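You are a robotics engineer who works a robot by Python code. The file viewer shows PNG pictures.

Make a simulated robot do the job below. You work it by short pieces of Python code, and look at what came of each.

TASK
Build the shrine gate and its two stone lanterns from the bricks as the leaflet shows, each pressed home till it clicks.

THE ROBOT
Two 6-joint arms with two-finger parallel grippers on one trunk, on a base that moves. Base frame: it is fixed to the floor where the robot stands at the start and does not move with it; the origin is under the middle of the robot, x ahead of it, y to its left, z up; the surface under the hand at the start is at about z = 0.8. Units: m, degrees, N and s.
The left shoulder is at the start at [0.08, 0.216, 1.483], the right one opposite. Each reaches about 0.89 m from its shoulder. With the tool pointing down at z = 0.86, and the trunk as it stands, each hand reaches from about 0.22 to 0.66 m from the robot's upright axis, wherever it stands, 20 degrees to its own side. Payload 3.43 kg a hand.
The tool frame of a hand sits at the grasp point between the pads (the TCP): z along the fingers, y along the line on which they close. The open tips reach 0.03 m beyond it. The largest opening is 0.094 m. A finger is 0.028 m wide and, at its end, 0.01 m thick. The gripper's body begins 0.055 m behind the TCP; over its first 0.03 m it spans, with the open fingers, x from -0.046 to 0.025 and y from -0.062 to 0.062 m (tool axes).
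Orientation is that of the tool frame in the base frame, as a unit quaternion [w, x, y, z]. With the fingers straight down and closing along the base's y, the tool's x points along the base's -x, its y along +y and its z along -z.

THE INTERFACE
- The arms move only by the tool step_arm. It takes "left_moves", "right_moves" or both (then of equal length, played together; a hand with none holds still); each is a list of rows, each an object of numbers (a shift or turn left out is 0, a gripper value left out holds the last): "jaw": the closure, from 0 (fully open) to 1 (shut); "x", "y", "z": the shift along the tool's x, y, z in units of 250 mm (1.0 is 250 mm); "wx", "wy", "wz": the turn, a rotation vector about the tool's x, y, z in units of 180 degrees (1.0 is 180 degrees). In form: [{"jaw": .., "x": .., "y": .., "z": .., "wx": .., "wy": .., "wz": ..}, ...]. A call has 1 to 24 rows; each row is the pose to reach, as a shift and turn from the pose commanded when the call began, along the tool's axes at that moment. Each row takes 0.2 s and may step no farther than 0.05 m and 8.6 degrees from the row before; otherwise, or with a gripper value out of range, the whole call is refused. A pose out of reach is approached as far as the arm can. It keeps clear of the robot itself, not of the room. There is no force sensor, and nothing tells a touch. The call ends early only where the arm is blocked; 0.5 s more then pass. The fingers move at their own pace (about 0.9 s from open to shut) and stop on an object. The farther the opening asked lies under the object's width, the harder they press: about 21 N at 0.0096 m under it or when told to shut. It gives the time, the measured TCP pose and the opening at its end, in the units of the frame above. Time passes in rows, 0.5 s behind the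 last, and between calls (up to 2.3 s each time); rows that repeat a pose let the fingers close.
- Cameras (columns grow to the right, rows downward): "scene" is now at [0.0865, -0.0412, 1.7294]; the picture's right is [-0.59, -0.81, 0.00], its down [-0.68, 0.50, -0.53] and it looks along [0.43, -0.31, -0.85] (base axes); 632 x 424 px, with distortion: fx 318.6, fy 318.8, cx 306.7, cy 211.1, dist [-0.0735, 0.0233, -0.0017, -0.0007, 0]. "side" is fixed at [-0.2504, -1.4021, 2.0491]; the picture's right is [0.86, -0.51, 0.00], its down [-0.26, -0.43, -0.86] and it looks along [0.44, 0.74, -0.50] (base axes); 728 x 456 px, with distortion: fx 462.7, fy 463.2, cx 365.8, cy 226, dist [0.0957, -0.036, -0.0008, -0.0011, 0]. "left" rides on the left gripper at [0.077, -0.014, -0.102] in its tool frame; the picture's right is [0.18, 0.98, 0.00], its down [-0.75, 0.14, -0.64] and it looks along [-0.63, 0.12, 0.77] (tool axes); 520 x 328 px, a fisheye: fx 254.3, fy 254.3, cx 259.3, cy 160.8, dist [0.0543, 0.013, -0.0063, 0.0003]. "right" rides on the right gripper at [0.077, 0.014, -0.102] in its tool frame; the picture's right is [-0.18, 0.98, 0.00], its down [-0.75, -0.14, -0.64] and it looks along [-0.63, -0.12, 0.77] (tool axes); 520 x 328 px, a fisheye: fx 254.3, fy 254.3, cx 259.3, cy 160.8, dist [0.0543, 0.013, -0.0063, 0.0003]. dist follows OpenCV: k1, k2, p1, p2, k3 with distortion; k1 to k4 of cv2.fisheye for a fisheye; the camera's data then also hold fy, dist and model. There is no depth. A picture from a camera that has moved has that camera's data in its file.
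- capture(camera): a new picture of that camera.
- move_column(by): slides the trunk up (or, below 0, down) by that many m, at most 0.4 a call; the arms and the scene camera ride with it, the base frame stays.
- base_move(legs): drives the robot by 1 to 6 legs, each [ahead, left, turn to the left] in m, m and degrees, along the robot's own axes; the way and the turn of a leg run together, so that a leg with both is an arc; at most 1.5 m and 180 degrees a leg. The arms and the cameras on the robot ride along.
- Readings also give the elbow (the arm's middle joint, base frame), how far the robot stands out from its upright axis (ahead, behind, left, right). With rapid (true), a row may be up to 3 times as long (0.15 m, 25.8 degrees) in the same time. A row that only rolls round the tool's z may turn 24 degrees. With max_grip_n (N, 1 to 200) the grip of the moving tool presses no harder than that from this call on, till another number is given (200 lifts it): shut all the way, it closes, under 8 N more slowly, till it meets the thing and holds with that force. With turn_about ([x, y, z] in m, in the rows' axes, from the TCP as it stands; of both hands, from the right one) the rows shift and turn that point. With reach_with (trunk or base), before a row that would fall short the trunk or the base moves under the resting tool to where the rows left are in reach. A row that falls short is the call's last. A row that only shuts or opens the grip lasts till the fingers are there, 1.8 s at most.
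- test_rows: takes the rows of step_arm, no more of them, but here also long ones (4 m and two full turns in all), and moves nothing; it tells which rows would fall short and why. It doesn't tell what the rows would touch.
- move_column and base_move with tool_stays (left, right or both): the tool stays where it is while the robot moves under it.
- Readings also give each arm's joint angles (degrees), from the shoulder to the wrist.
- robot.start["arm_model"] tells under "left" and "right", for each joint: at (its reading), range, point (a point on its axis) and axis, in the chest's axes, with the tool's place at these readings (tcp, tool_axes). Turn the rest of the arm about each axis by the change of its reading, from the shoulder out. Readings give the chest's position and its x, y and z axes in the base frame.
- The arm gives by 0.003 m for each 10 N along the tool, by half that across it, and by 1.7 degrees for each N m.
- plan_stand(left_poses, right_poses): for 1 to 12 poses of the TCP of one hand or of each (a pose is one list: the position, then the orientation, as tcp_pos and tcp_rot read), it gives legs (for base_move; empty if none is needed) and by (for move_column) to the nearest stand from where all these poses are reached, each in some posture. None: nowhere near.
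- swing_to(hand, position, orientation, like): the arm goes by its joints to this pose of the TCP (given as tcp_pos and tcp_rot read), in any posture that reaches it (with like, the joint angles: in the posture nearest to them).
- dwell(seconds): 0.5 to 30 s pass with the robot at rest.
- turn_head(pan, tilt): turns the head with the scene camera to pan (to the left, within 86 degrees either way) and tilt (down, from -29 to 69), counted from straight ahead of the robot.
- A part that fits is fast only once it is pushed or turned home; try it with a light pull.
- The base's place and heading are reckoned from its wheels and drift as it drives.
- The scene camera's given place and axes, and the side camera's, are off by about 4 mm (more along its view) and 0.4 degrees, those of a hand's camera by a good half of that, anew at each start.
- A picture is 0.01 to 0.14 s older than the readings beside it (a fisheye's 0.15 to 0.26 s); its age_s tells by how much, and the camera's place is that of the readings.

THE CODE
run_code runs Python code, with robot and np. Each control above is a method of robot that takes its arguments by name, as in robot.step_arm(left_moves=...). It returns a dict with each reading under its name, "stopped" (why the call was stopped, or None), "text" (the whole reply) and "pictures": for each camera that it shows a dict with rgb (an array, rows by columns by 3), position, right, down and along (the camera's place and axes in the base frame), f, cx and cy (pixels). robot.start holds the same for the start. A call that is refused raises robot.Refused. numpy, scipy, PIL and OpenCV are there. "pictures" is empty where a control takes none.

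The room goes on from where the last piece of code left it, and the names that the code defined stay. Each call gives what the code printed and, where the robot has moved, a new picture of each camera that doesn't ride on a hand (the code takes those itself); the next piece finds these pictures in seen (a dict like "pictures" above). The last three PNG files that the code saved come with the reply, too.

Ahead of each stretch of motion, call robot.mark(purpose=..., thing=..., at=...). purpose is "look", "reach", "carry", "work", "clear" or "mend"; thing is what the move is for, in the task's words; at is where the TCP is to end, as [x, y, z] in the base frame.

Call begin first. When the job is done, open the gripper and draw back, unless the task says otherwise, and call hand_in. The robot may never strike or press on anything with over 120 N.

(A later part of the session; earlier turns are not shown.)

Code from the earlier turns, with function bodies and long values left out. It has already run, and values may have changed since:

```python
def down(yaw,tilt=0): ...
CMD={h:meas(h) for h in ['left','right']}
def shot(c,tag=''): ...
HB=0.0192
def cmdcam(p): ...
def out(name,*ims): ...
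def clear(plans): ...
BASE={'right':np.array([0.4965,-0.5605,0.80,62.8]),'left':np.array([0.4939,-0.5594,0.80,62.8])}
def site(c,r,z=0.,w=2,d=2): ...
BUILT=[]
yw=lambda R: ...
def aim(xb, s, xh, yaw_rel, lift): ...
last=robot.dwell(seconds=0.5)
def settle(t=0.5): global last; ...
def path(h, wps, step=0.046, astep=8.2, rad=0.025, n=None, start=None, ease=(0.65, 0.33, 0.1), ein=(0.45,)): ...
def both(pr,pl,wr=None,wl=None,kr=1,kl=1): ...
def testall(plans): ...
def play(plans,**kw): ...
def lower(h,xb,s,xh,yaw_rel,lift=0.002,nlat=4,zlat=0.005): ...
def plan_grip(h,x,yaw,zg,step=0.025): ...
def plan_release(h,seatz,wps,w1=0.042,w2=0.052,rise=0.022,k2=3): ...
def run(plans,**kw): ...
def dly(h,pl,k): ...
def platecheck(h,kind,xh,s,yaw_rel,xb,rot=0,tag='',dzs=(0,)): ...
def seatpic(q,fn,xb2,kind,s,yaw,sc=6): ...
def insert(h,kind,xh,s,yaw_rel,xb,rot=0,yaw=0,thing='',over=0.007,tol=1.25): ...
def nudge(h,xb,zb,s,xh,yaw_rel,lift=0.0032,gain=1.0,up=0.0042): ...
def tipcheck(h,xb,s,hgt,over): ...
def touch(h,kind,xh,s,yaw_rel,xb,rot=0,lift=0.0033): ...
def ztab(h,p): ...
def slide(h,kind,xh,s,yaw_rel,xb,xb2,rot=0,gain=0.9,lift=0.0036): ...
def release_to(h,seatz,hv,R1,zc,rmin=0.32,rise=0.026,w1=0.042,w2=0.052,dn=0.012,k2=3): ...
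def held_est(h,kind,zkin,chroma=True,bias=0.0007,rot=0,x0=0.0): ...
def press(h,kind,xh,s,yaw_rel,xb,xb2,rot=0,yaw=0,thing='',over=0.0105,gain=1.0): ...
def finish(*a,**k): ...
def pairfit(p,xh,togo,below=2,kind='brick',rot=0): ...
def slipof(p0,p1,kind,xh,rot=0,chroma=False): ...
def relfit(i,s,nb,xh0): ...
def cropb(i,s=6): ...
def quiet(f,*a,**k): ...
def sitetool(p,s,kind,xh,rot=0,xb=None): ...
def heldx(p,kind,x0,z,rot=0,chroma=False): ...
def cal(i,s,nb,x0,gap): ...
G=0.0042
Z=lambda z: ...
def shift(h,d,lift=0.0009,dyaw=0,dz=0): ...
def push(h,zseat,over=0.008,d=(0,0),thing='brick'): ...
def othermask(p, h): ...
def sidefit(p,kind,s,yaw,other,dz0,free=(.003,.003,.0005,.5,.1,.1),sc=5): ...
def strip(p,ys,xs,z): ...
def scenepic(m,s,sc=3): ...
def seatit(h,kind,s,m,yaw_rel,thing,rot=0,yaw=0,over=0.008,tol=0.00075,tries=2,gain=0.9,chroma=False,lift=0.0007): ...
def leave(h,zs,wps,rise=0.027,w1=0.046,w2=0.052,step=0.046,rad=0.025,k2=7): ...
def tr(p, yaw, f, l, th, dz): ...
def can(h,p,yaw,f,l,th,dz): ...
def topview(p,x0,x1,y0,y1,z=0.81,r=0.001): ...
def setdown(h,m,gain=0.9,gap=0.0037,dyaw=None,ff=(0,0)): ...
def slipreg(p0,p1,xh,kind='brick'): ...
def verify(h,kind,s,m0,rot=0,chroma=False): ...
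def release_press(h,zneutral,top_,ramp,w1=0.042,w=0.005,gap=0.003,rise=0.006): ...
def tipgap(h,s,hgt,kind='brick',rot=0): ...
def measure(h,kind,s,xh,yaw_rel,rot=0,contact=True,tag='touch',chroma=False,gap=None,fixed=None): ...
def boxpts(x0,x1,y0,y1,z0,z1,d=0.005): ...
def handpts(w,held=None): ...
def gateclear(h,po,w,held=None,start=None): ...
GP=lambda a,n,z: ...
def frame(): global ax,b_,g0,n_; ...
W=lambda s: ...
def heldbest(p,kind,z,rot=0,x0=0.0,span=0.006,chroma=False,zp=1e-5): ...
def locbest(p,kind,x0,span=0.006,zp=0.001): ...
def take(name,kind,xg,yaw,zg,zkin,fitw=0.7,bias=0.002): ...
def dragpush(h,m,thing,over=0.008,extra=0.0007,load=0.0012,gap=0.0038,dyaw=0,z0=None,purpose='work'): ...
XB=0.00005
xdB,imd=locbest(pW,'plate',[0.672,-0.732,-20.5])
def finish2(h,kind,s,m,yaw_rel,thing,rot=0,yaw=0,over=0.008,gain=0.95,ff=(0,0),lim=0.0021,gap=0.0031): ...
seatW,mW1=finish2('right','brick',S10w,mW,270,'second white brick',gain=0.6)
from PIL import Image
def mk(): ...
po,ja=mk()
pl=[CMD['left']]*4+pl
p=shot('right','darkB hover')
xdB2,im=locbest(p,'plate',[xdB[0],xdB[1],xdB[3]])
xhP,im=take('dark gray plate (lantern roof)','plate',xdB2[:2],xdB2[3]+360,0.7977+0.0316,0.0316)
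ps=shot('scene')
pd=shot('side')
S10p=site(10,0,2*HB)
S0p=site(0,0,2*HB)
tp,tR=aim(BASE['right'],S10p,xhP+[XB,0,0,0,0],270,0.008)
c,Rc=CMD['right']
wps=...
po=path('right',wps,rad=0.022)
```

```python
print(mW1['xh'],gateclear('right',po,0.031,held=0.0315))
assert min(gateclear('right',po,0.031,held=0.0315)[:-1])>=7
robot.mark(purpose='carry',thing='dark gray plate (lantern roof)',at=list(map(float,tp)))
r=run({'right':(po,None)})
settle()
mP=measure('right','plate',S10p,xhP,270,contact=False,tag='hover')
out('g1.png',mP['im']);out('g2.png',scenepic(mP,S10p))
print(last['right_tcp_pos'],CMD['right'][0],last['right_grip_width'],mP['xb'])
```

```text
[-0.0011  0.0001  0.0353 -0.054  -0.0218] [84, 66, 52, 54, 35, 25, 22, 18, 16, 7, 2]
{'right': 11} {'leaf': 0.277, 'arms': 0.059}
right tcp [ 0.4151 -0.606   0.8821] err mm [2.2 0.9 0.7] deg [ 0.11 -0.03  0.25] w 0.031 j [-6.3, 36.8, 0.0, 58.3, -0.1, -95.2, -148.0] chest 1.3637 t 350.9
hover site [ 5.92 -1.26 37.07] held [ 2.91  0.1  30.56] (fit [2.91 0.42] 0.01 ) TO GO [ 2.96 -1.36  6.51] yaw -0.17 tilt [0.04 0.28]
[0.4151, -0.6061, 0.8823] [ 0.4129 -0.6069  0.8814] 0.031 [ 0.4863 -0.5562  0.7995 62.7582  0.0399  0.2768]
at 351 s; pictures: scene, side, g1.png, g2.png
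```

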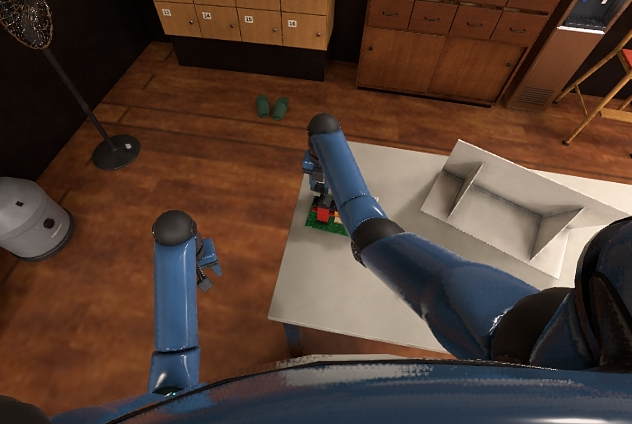

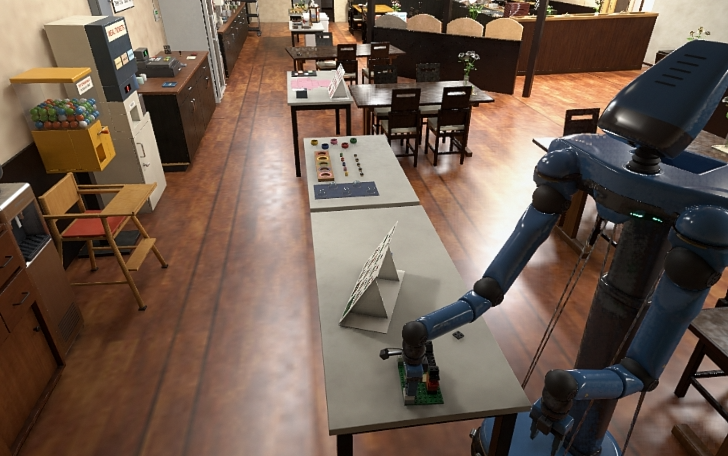

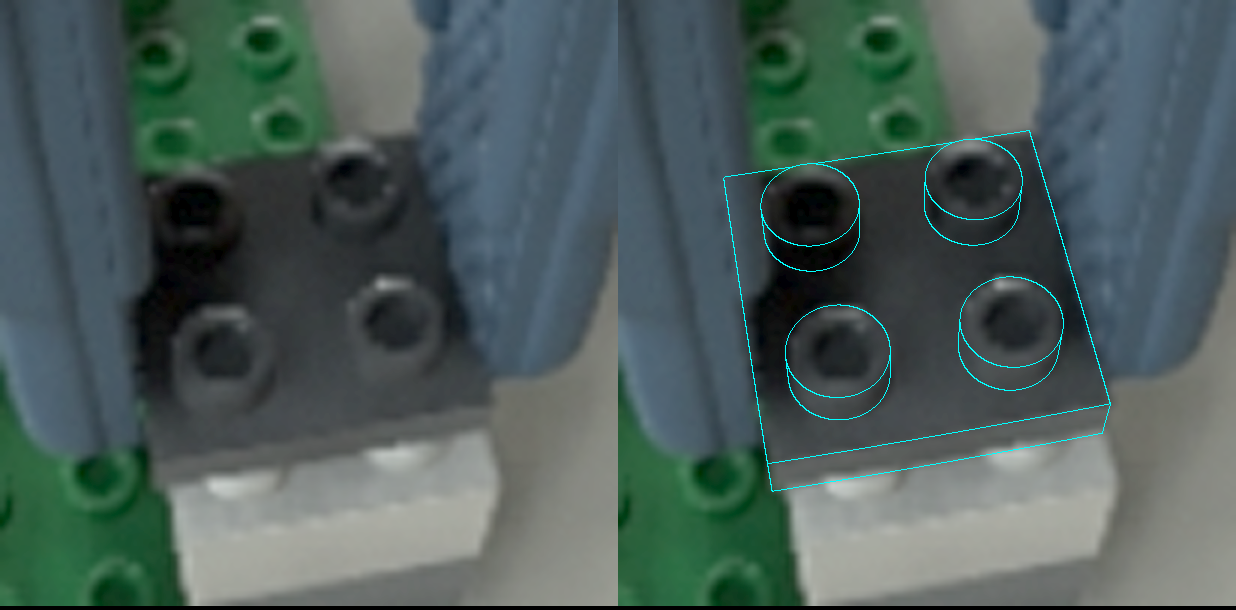

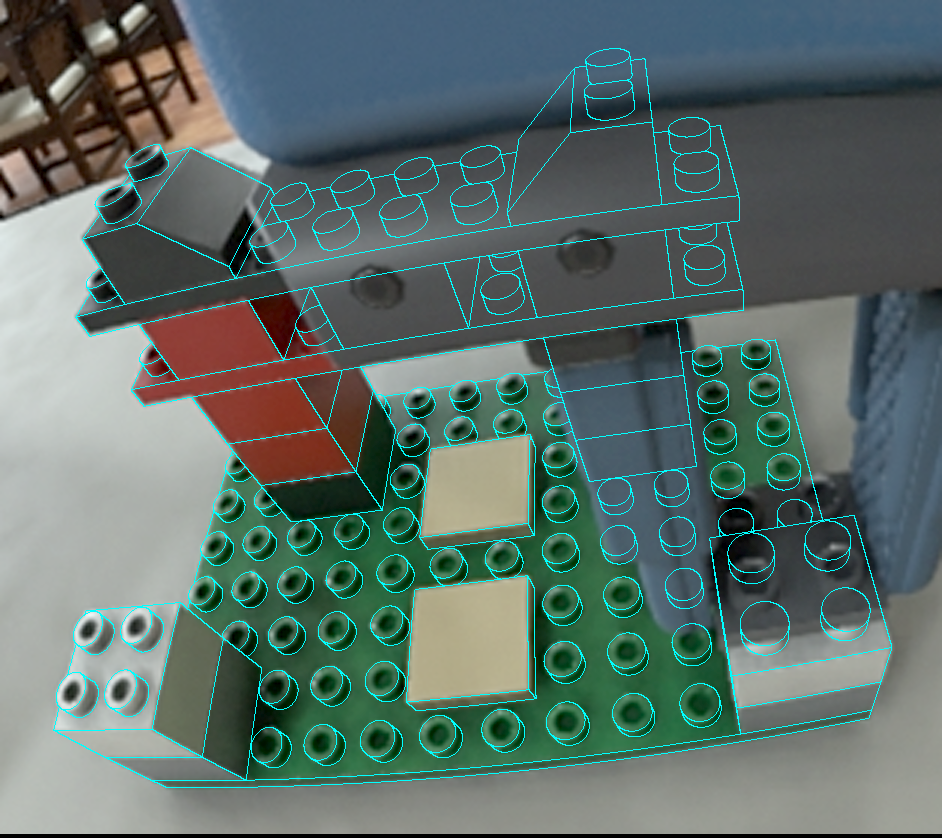

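```python
robot.mark(purpose='carry',thing='dark gray plate (lantern roof)',at=[0.410,-0.607,0.8785])
sz=setdown('right',mP,gain=1.0,gap=0.0038)
mP1=measure('right','plate',S10p,mP['xh'],270,contact=True,tag='touch')
out('g1.png',mP1['im']);out('g2.png',scenepic(mP1,S10p))
print(sz,G,last['right_tcp_pos'],CMD['right'][0],last['right_grip_width'],mP1['xb'])
```

```text
right tcp [ 0.4129 -0.6084  0.8799] err mm [ 3.3 -1.6  1.3] deg [-0.03 -0.11 -0.16] w 0.031 j [-6.2, 37.9, 0.0, 56.2, -0.1, -94.2, -147.5] chest 1.3637 t 353.2
touch site [ 2.08  0.86 35.79] held [ 2.58  0.08 31.59] (fit [2.58 0.19] 0.37 ) TO GO [-0.54  0.79  4.2 ] yaw 0.14 tilt [0.04 0.29]
0.8748421437803962 0.0042 [0.4129, -0.6084, 0.8799] [ 0.4096 -0.6068  0.8786] 0.031 [ 0.4872 -0.5555  0.7981 63.0813  0.0404  0.2856]
at 353 s; pictures: scene, side, g1.png, g2.png
```

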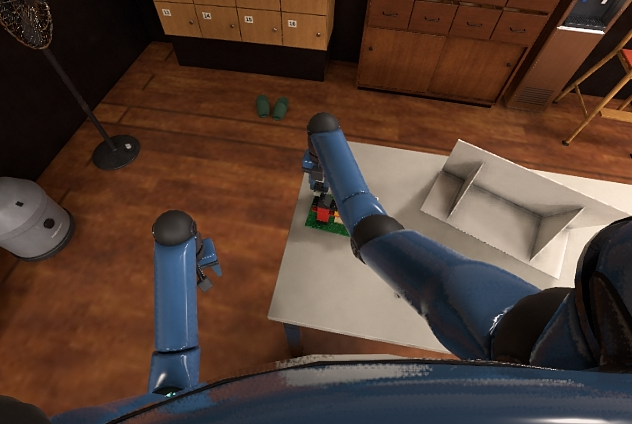

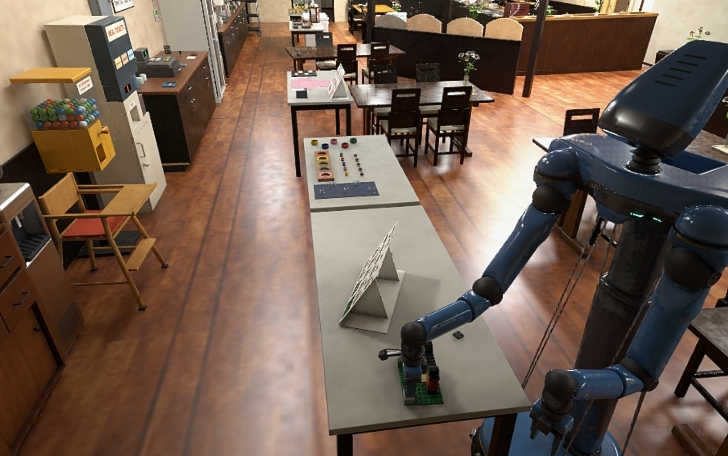

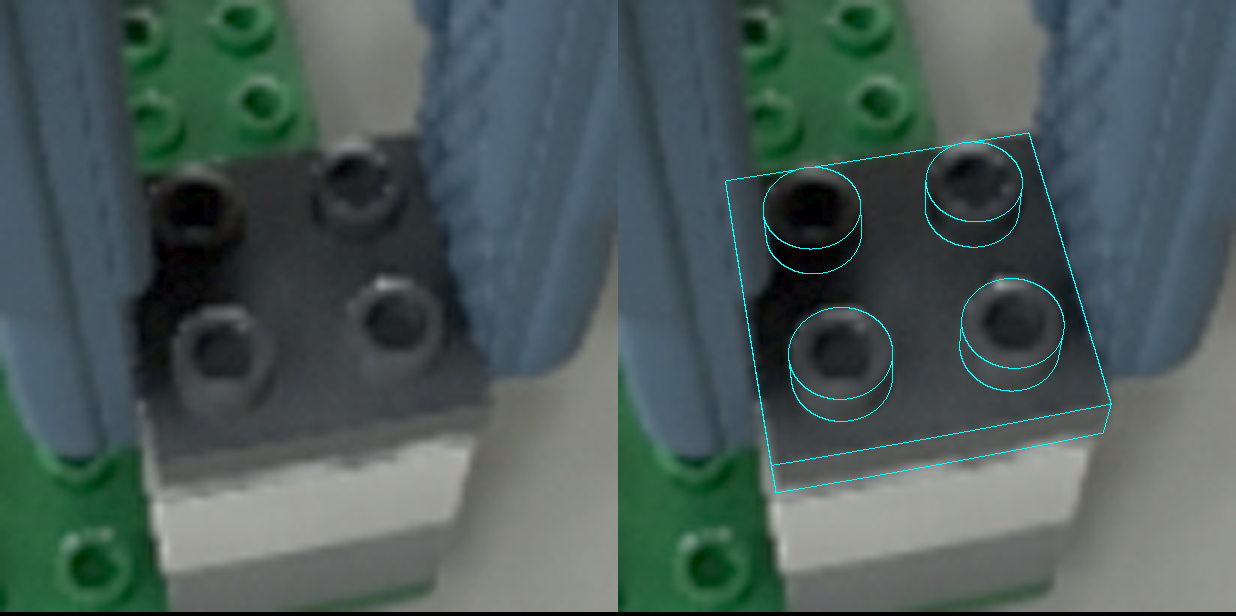

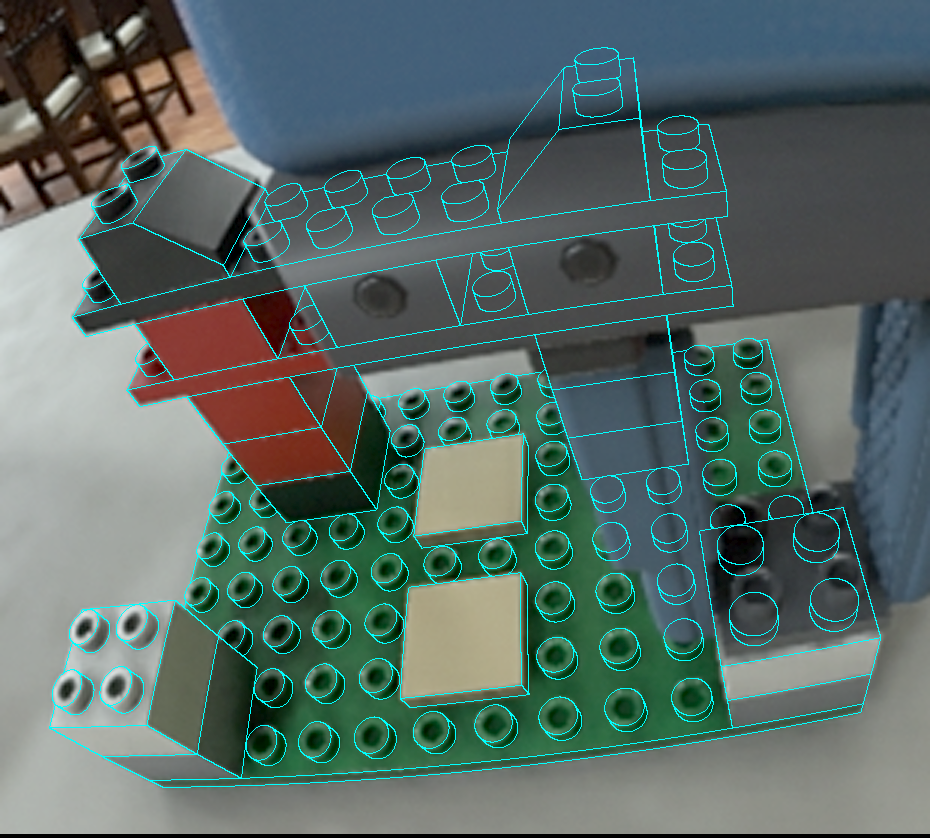

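```python
seatP=dragpush('right',mP1,'dark gray plate (lantern roof)',over=0.008,extra=0.0006,load=0.0006,gap=0.0033)
p,xb3,fn,dn=verify('right','plate',S10p,mP1)
out('g1.png',seatpic(cmdcam(p),fn,xb3,'plate',S10p,0))
print(seatP,last['right_tcp_pos'],CMD['right'][0],last['right_grip_width'])
```

```text
right tcp [ 0.4132 -0.6084  0.8754] err mm [ 2.7 -2.   8.1] deg [ 0.05  0.22 -0.05] w 0.031 j [-6.2, 37.9, 0.0, 55.0, -0.1, -92.9, -147.6] chest 1.3644 t 355.1
slip by the studs 0.0 mm (match 0.99)
hand down by picture 5.4, by reading 4.5; PART DOWN 5.4 mm; sideways [ 0.84 -0.63]
[ 0.4105 -0.6064  0.8753] [0.4132, -0.6084, 0.8754] [ 0.4105 -0.6064  0.8673] 0.031
at 355 s; pictures: scene, side, g1.png
```

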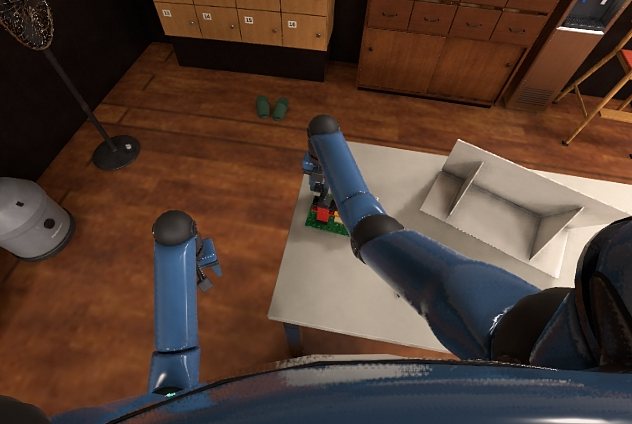

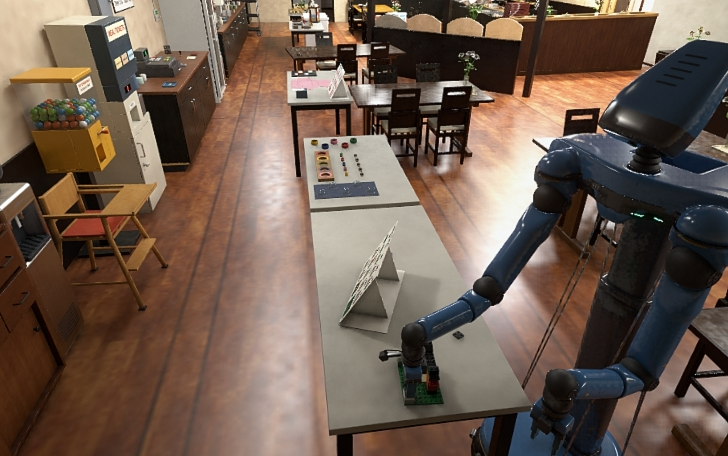

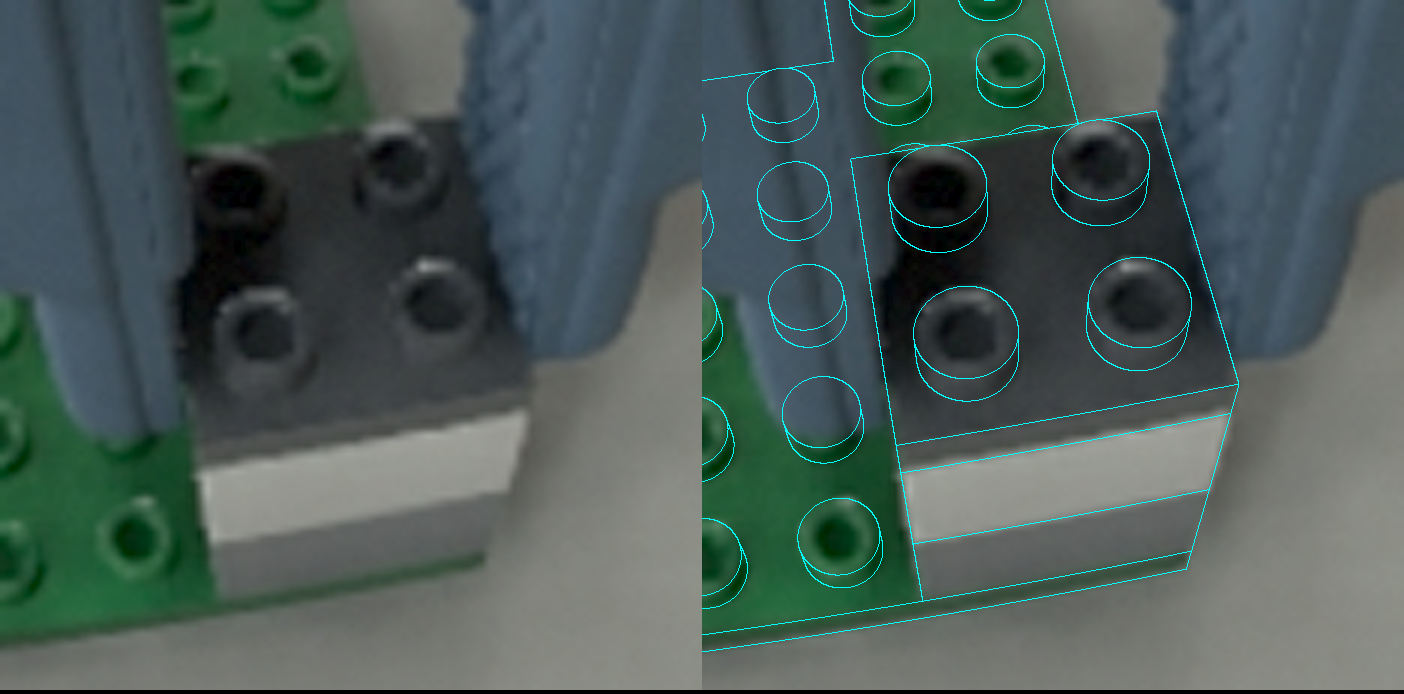

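```python
BUILT.append(('plate',S10p,0))
xdA=np.array([0.748,-0.456,0.7976,5.3])
wps=[(GP(0.0,-0.082,0.9),down(333)),(GP(0.14,-0.075,0.9),down(325)),(GP(0.185,0.06,0.89),down(295)),(np.r_[xdA[:2],0.866],down(275.3))]
po,ja=leave('right',seatP[2]+0.0005,wps,rise=0.022,w1=0.044,rad=0.04)
for p_,R_ in po: print(np.round(p_,3),round(yw(R_),1))
print(gateclear('right',po,0.046))
print(clear({'right':po}))
print(testall({'right':(po,ja)}))
```

```text
[ 0.41  -0.606  0.876] -27.2
[ 0.41  -0.606  0.876] -27.2
[ 0.41  -0.606  0.876] -27.2
[ 0.41  -0.606  0.887] -27.2
[ 0.41  -0.606  0.898] -27.2
[ 0.42  -0.587  0.898] -27.2
[ 0.438 -0.549  0.9  ] -27.1
[ 0.458 -0.511  0.9  ] -28.5
[ 0.479 -0.474  0.9  ] -30.9
[ 0.5   -0.438  0.9  ] -33.3
[ 0.532 -0.415  0.899] -38.6
[ 0.568 -0.42   0.896] -46.2
[ 0.603 -0.425  0.894] -53.8
[ 0.639 -0.431  0.891] -61.4
[ 0.674 -0.438  0.885] -68.9
[ 0.71  -0.447  0.876] -76.5
[ 0.733 -0.452  0.87 ] -81.4
[ 0.744 -0.455  0.867] -83.9
[ 0.748 -0.456  0.866] -84.7
[6, 6, 6, 6, 9, 14, 15, 23, 23, 23, 22, 28, 33, 44, 57, 78, 99, 114, 121]
{'leaf': 0.057, 'arms': 0.253}
every row is in reach
at 355 s; pictures: scene, side
```

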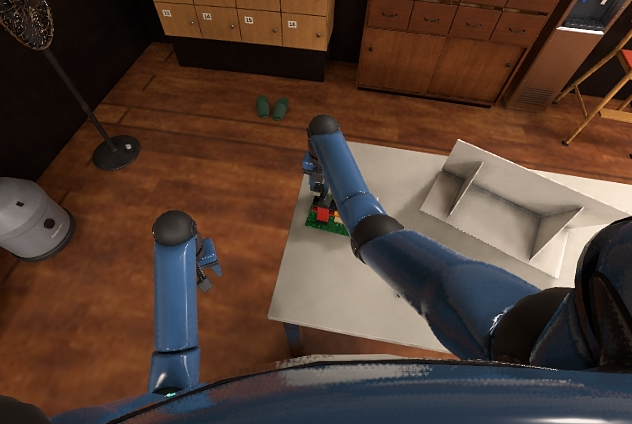

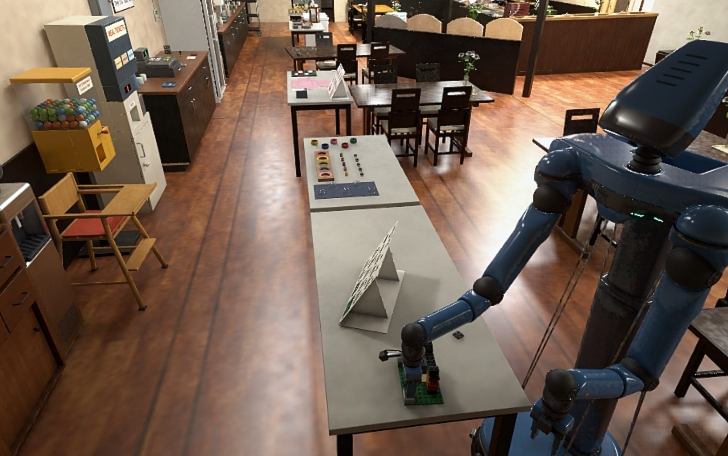

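```python
robot.mark(purpose='reach',thing='dark gray plate (second lantern roof)',at=[float(xdA[0]),float(xdA[1]),0.866])
r=run({'right':(po,ja)})
settle()
p=shot('right','darkA hover')
xdA2,im=locbest(p,'plate',[xdA[0],xdA[1],xdA[3]],span=0.009)
out('g1.png',im)
Image.fromarray(p['rgb']).resize((1040,656),Image.LANCZOS).save('s3.png')
print(last['right_tcp_pos'],CMD['right'][0],last['right_joint angles'],last['right_grip_width'])
pd=shot('side');Image.fromarray(pd['rgb'][330:420,380:470]).resize((90*8,90*8),Image.LANCZOS).save('s2.png')
```

```text
{'right': 19} {'leaf': 0.057, 'arms': 0.253}
right tcp [ 0.7507 -0.4546  0.8675] err mm [2.7 1.4 1.5] deg [-0.08  0.08 -0.03] w 0.0521 j [22.7, -15.6, 0.0, 124.5, 0.0, -108.8, -119.1] chest 1.3632 t 359.5
located [ 0.7463 -0.4586  0.7983  4.8088] fit [0.806] coarse [ 0.7462 -0.459   0.7976  5.3   ]
[0.7504, -0.4545, 0.8675] [ 0.748 -0.456  0.866] [22.7, -15.5, 0.0, 124.5, 0.0, -108.9, -119.2] 0.0521
at 360 s; pictures: scene, side, g1.png, s3.png, s2.png
```

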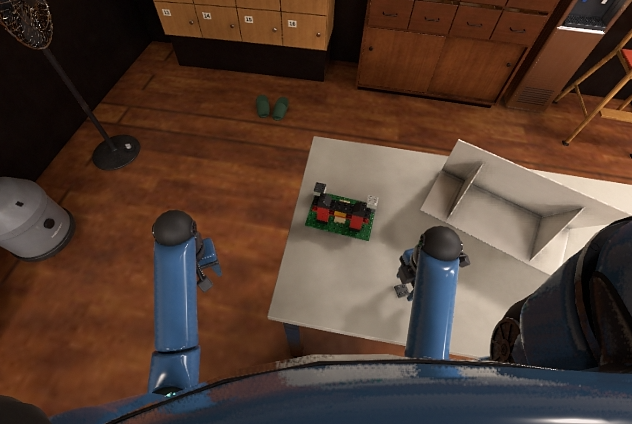

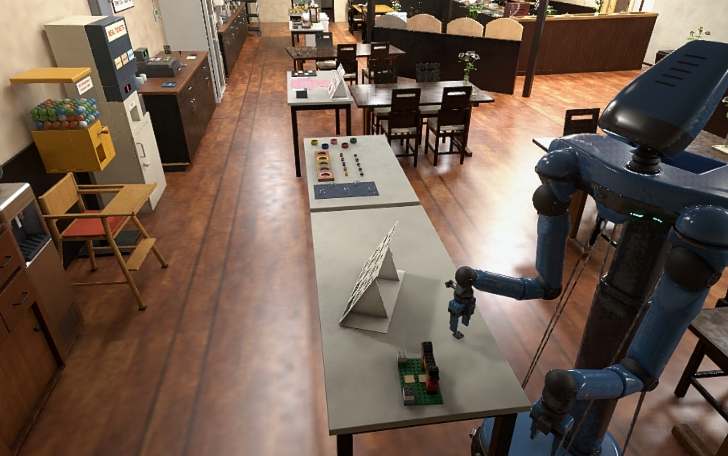

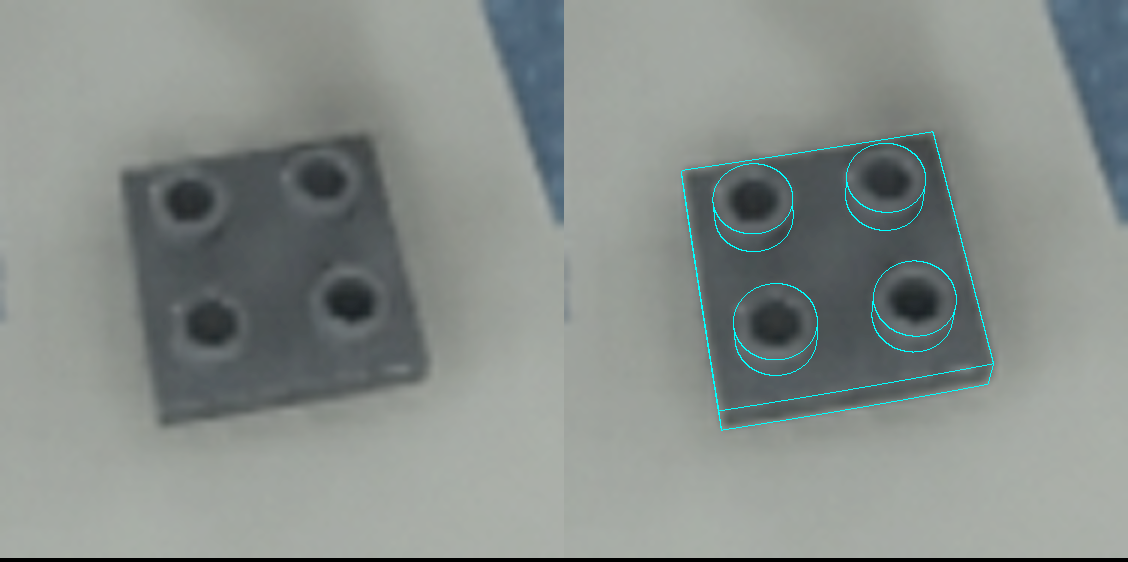

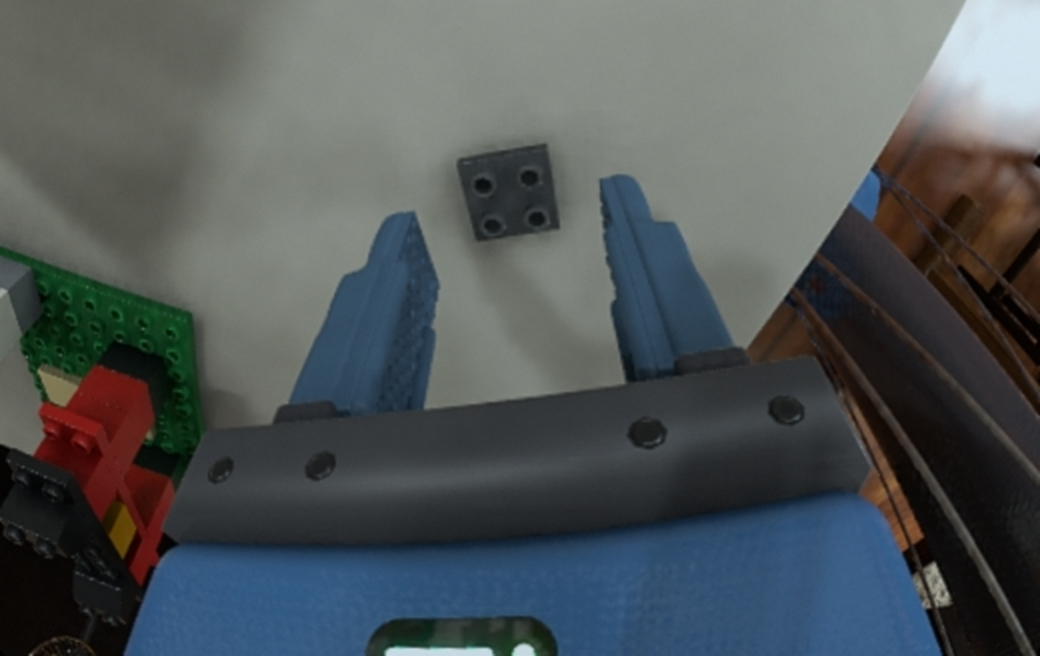

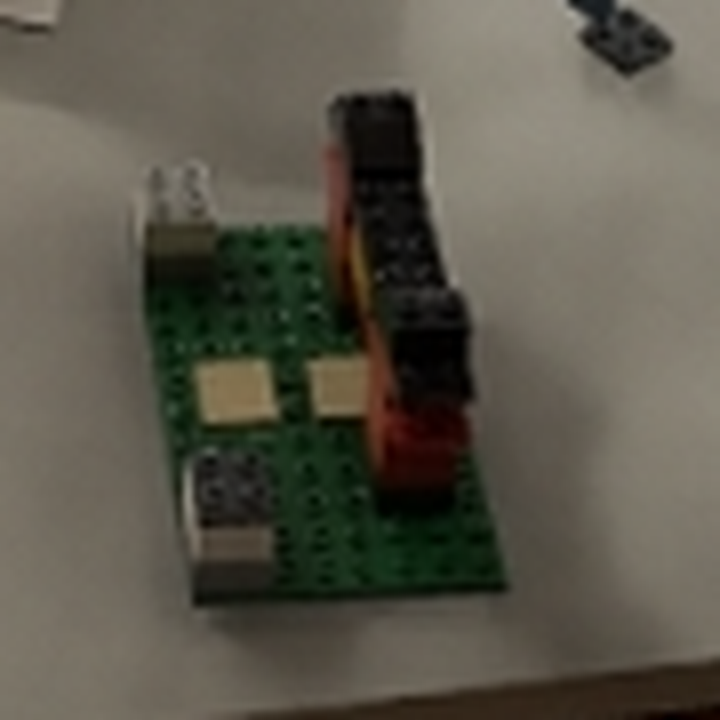

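```python
xhQ,im=take('dark gray plate (second lantern roof)','plate',xdA2[:2],xdA2[3]+270,0.8295,0.0316)
out('g1.png',im)
print(last['right_grip_width'])
BASE['right']=np.array([0.4893,-0.5563,0.798,63.1]);frame()
tp,tR=aim(BASE['right'],S0p,xhQ+[XB,0,0,0,0],270,0.0085)
c,Rc=CMD['right']
wps=[(c+[0,0,0.035],Rc),(GP(0.175,0.05,0.89),down(298)),(GP(0.145,-0.07,0.896),down(324)),(np.r_[tp[:2],0.896],tR),(tp,tR)]
po=path('right',wps,rad=0.028)
for p_,R_ in po: print(np.round(p_,3),round(yw(R_),1))
print(gateclear('right',po,0.031,held=0.0315))
print(clear({'right':po}));print(testall({'right':(po,None)}))
```

```text
right tcp [ 0.7482 -0.4606  0.8321] err mm [ 1.9 -2.   2.6] deg [ 0.08  0.08 -0.03] w 0.0311 j [21.5, -16.3, 0.0, 118.7, 0.0, -102.3, -117.5] chest 1.3632 t 362.5
held best [ 1.21  0.21 32.57] [ 0.15 -0.02] fit [0.514]
z kin/read/fit 31.6 31.8 32.6 -> [ 1.85  0.1  31.41]
0.0311
[ 0.746 -0.459  0.849] -85.1
[ 0.718 -0.453  0.871] -78.9
[ 0.683 -0.446  0.88 ] -71.1
[ 0.647 -0.438  0.888] -63.3
[ 0.611 -0.43   0.891] -55.5
[ 0.575 -0.422  0.893] -47.7
[ 0.539 -0.414  0.895] -39.9
[ 0.507 -0.431  0.896] -32.5
[ 0.491 -0.454  0.895] -28.6
[ 0.485 -0.463  0.887] -27.1
[ 0.484 -0.464  0.883] -26.9
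[118, 99, 75, 58, 42, 37, 33, 19, 16, 8, 4]
{'leaf': 0.056, 'arms': 0.308}
every row is in reach
at 363 s; pictures: scene, side, g1.png
```

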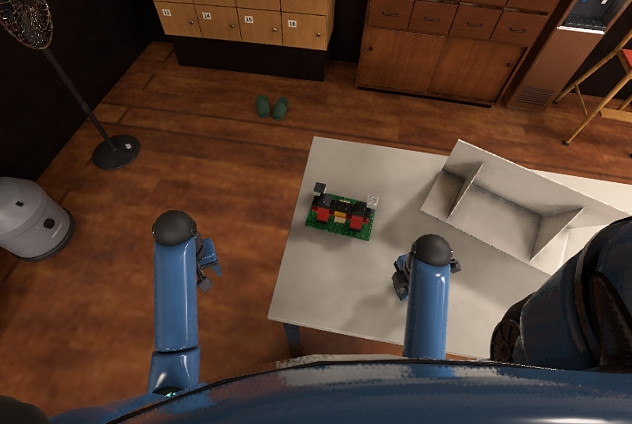

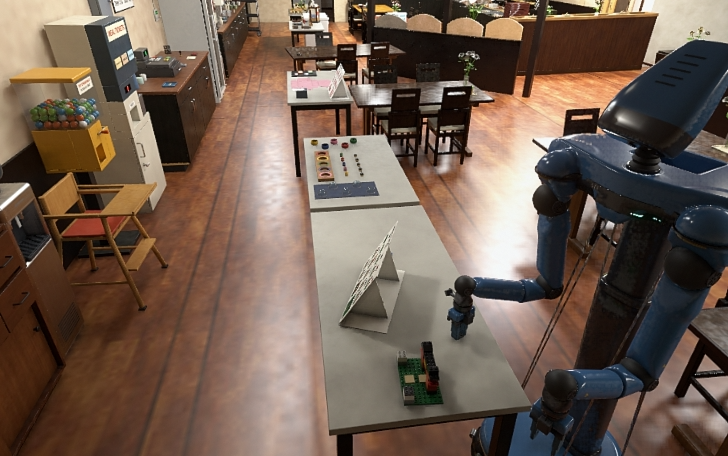

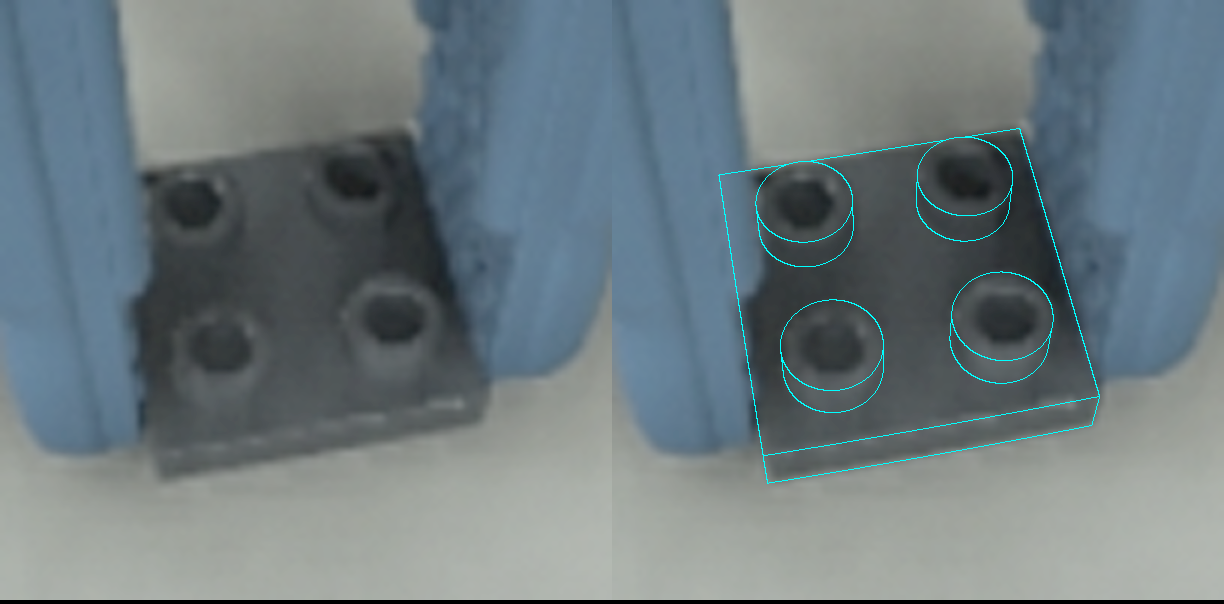

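```python
robot.mark(purpose='carry',thing='dark gray plate (second lantern roof)',at=list(map(float,tp)))
r=run({'right':(po,None)})
settle()
mQ=measure('right','plate',S0p,xhQ,270,contact=False,tag='hover')
out('g1.png',mQ['im']);out('g2.png',scenepic(mQ,S0p))
Image.fromarray(mQ['p']['rgb']).resize((1560,984),Image.LANCZOS).save('s3.png')
print(last['right_tcp_pos'],CMD['right'][0],last['right_grip_width'],mQ['xb'])
```

```text
{'right': 11} {'leaf': 0.056, 'arms': 0.308}
right tcp [ 0.4859 -0.4667  0.8838] err mm [ 1.6 -2.5  1.1] deg [ 0.22 -0.05 -0.28] w 0.0311 j [9.2, 24.8, 0.0, 79.1, -0.2, -103.9, -163.1] chest 1.3632 t 365.1
hover site [ 4.55  1.01 39.69] held [ 1.89  0.1  31.41] (fit [1.89 0.44] 0.03 ) TO GO [2.6  0.91 8.29] yaw 0.02 tilt [0.03 0.45]
[0.4861, -0.4666, 0.8839] [ 0.4843 -0.4642  0.8827] 0.0311 [ 0.4874 -0.5543  0.7982 63.135   0.0295  0.4489]
at 366 s; pictures: scene, side, g1.png, g2.png, s3.png
```

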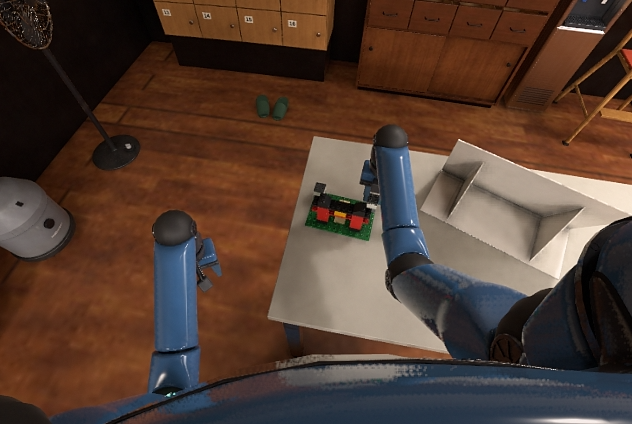

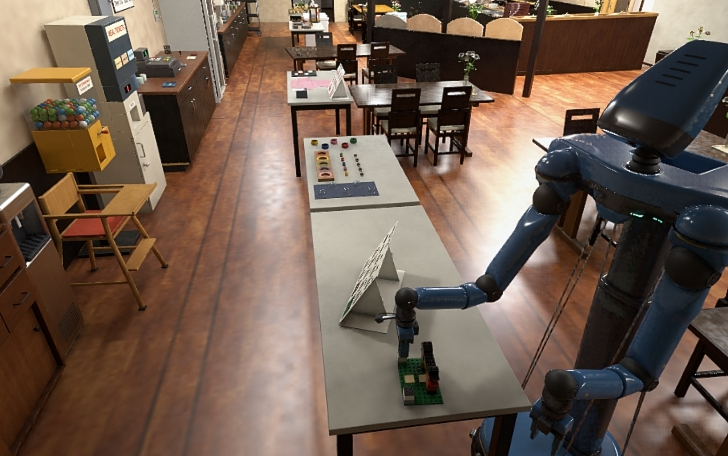

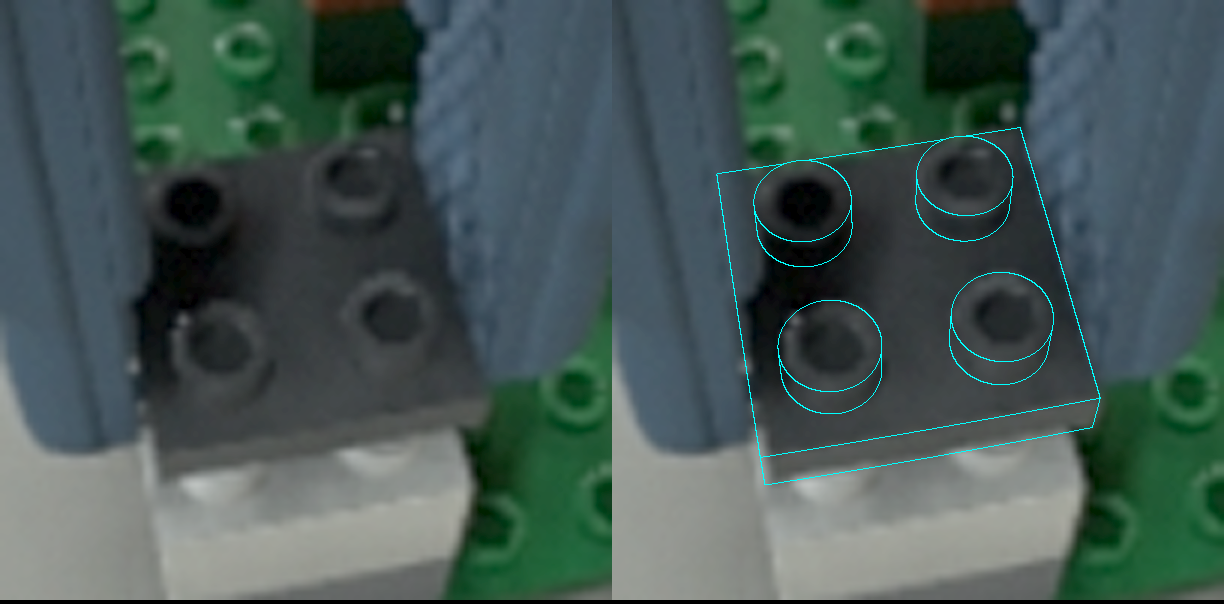

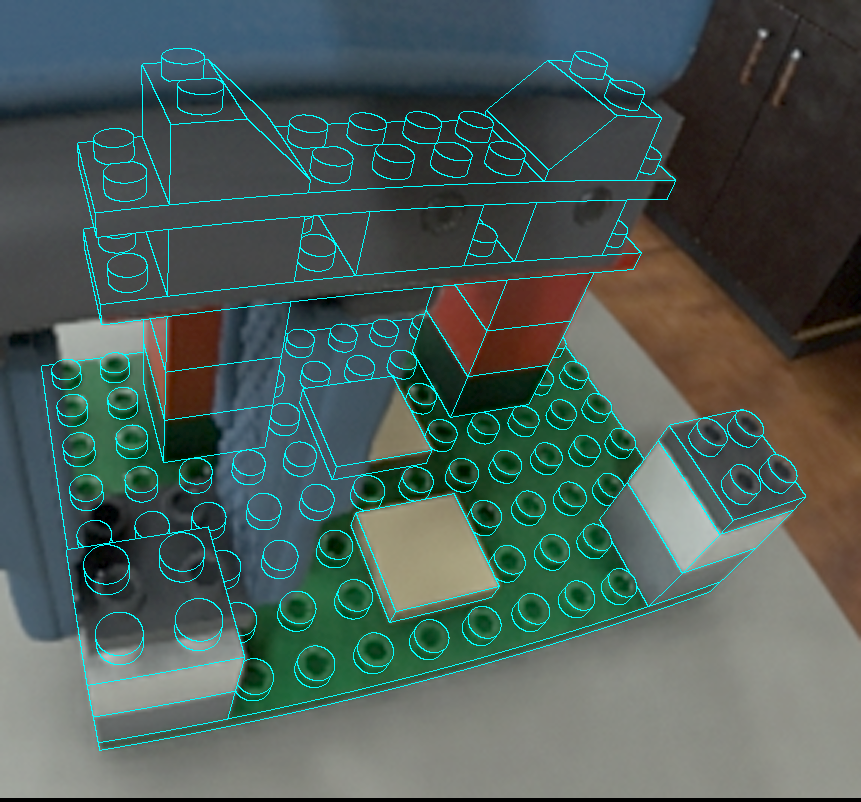

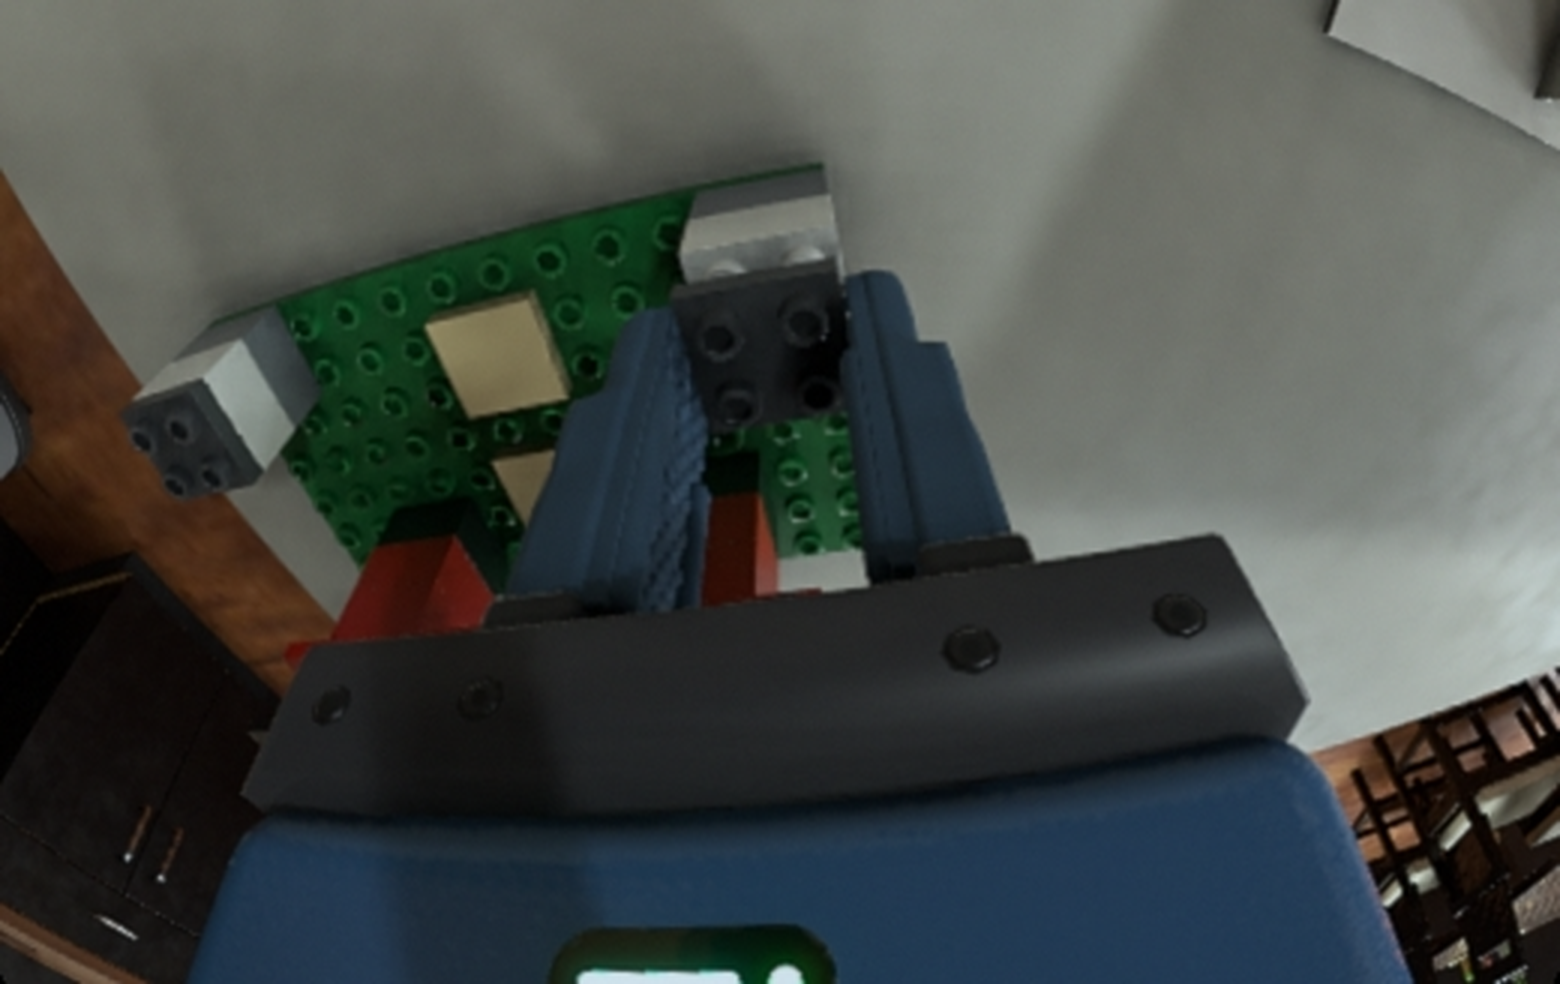

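```python
robot.mark(purpose='carry',thing='dark gray plate (second lantern roof)',at=[0.4824,-0.4622,0.878])
sz=setdown('right',mQ,gain=0.92,gap=0.0038)
mQ1=measure('right','plate',S0p,mQ['xh'],270,contact=True,tag='touch')
out('g1.png',mQ1['im'])
print(sz,G,last['right_tcp_pos'],CMD['right'][0],last['right_grip_width'],mQ1['xb'])
```

```text
right tcp [ 0.4839 -0.4645  0.8787] err mm [ 1.3 -2.1  0.5] deg [ 0.11 -0.03 -0.3 ] w 0.0311 j [9.5, 25.2, 0.0, 77.5, -0.1, -102.8, -163.4] chest 1.3632 t 367.2
touch site [ 1.2  -0.3  35.33] held [ 2.34  0.1  31.13] (fit [2.34 0.4 ] -0.28 ) TO GO [-1.19 -0.4   4.2 ] yaw 0.2 tilt [0.11 0.53]
0.8744212902295889 0.0042 [0.4839, -0.4645, 0.8787] [ 0.4826 -0.4624  0.8782] 0.0311 [ 0.4881 -0.5551  0.7981 63.1826  0.1141  0.5314]
at 367 s; pictures: scene, side, g1.png
```

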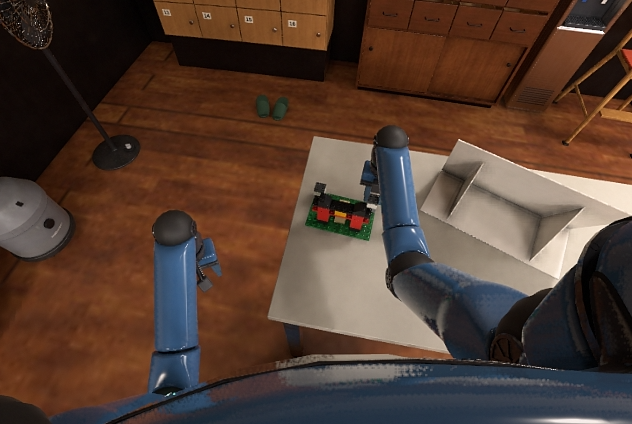

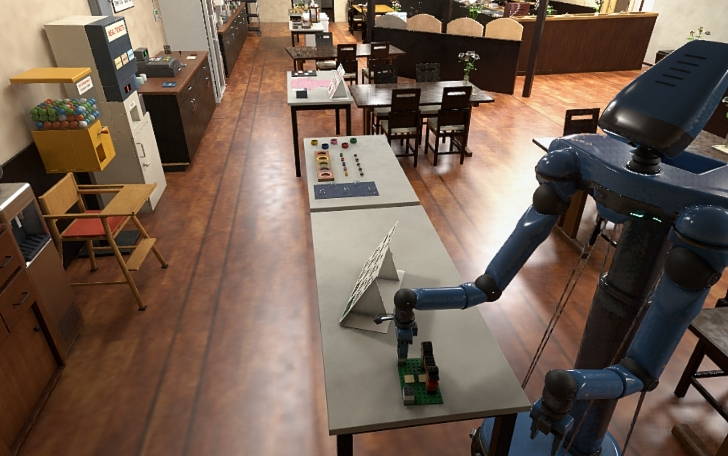

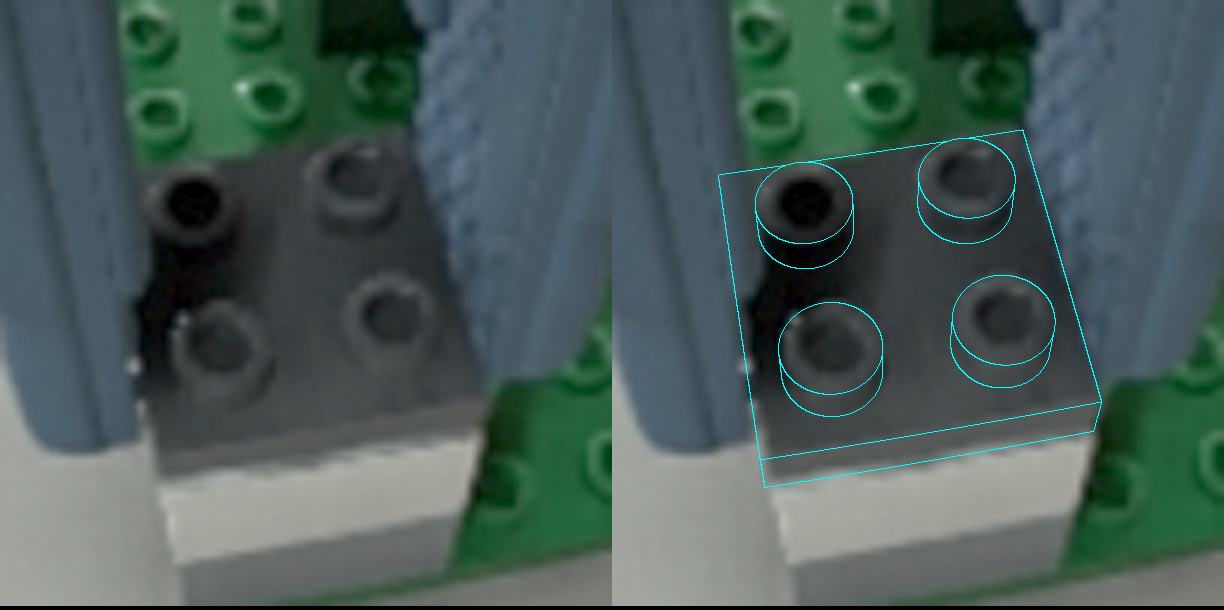

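```python
mQ1['tg']=np.array([-0.0009,-0.0005,0.0042])
seatQ=dragpush('right',mQ1,'dark gray plate (second lantern roof)',over=0.008,extra=0.0006,load=0.0007,gap=0.0038)
p,xb3,fn,dn=verify('right','plate',S0p,mQ1)
out('g1.png',seatpic(cmdcam(p),fn,xb3,'plate',S0p,0))
print(seatQ,last['right_tcp_pos'],CMD['right'][0],last['right_grip_width'])
```

```text
right tcp [ 0.4841 -0.4625  0.8766] err mm [ 0.9  0.7 10.2] deg [ 0.28  0.17 -0.42] w 0.0311 j [9.4, 25.2, 0.0, 76.8, -0.2, -101.7, -163.3] chest 1.3635 t 369.0
slip by the studs 0.0 mm (match 0.98)
hand down by picture 4.2, by reading 2.1; PART DOWN 4.2 mm; sideways [0.54 0.54]
[ 0.4832 -0.4632  0.8744] [0.4841, -0.4625, 0.8766] [ 0.4832 -0.4632  0.8664] 0.0311
at 369 s; pictures: scene, side, g1.png
```

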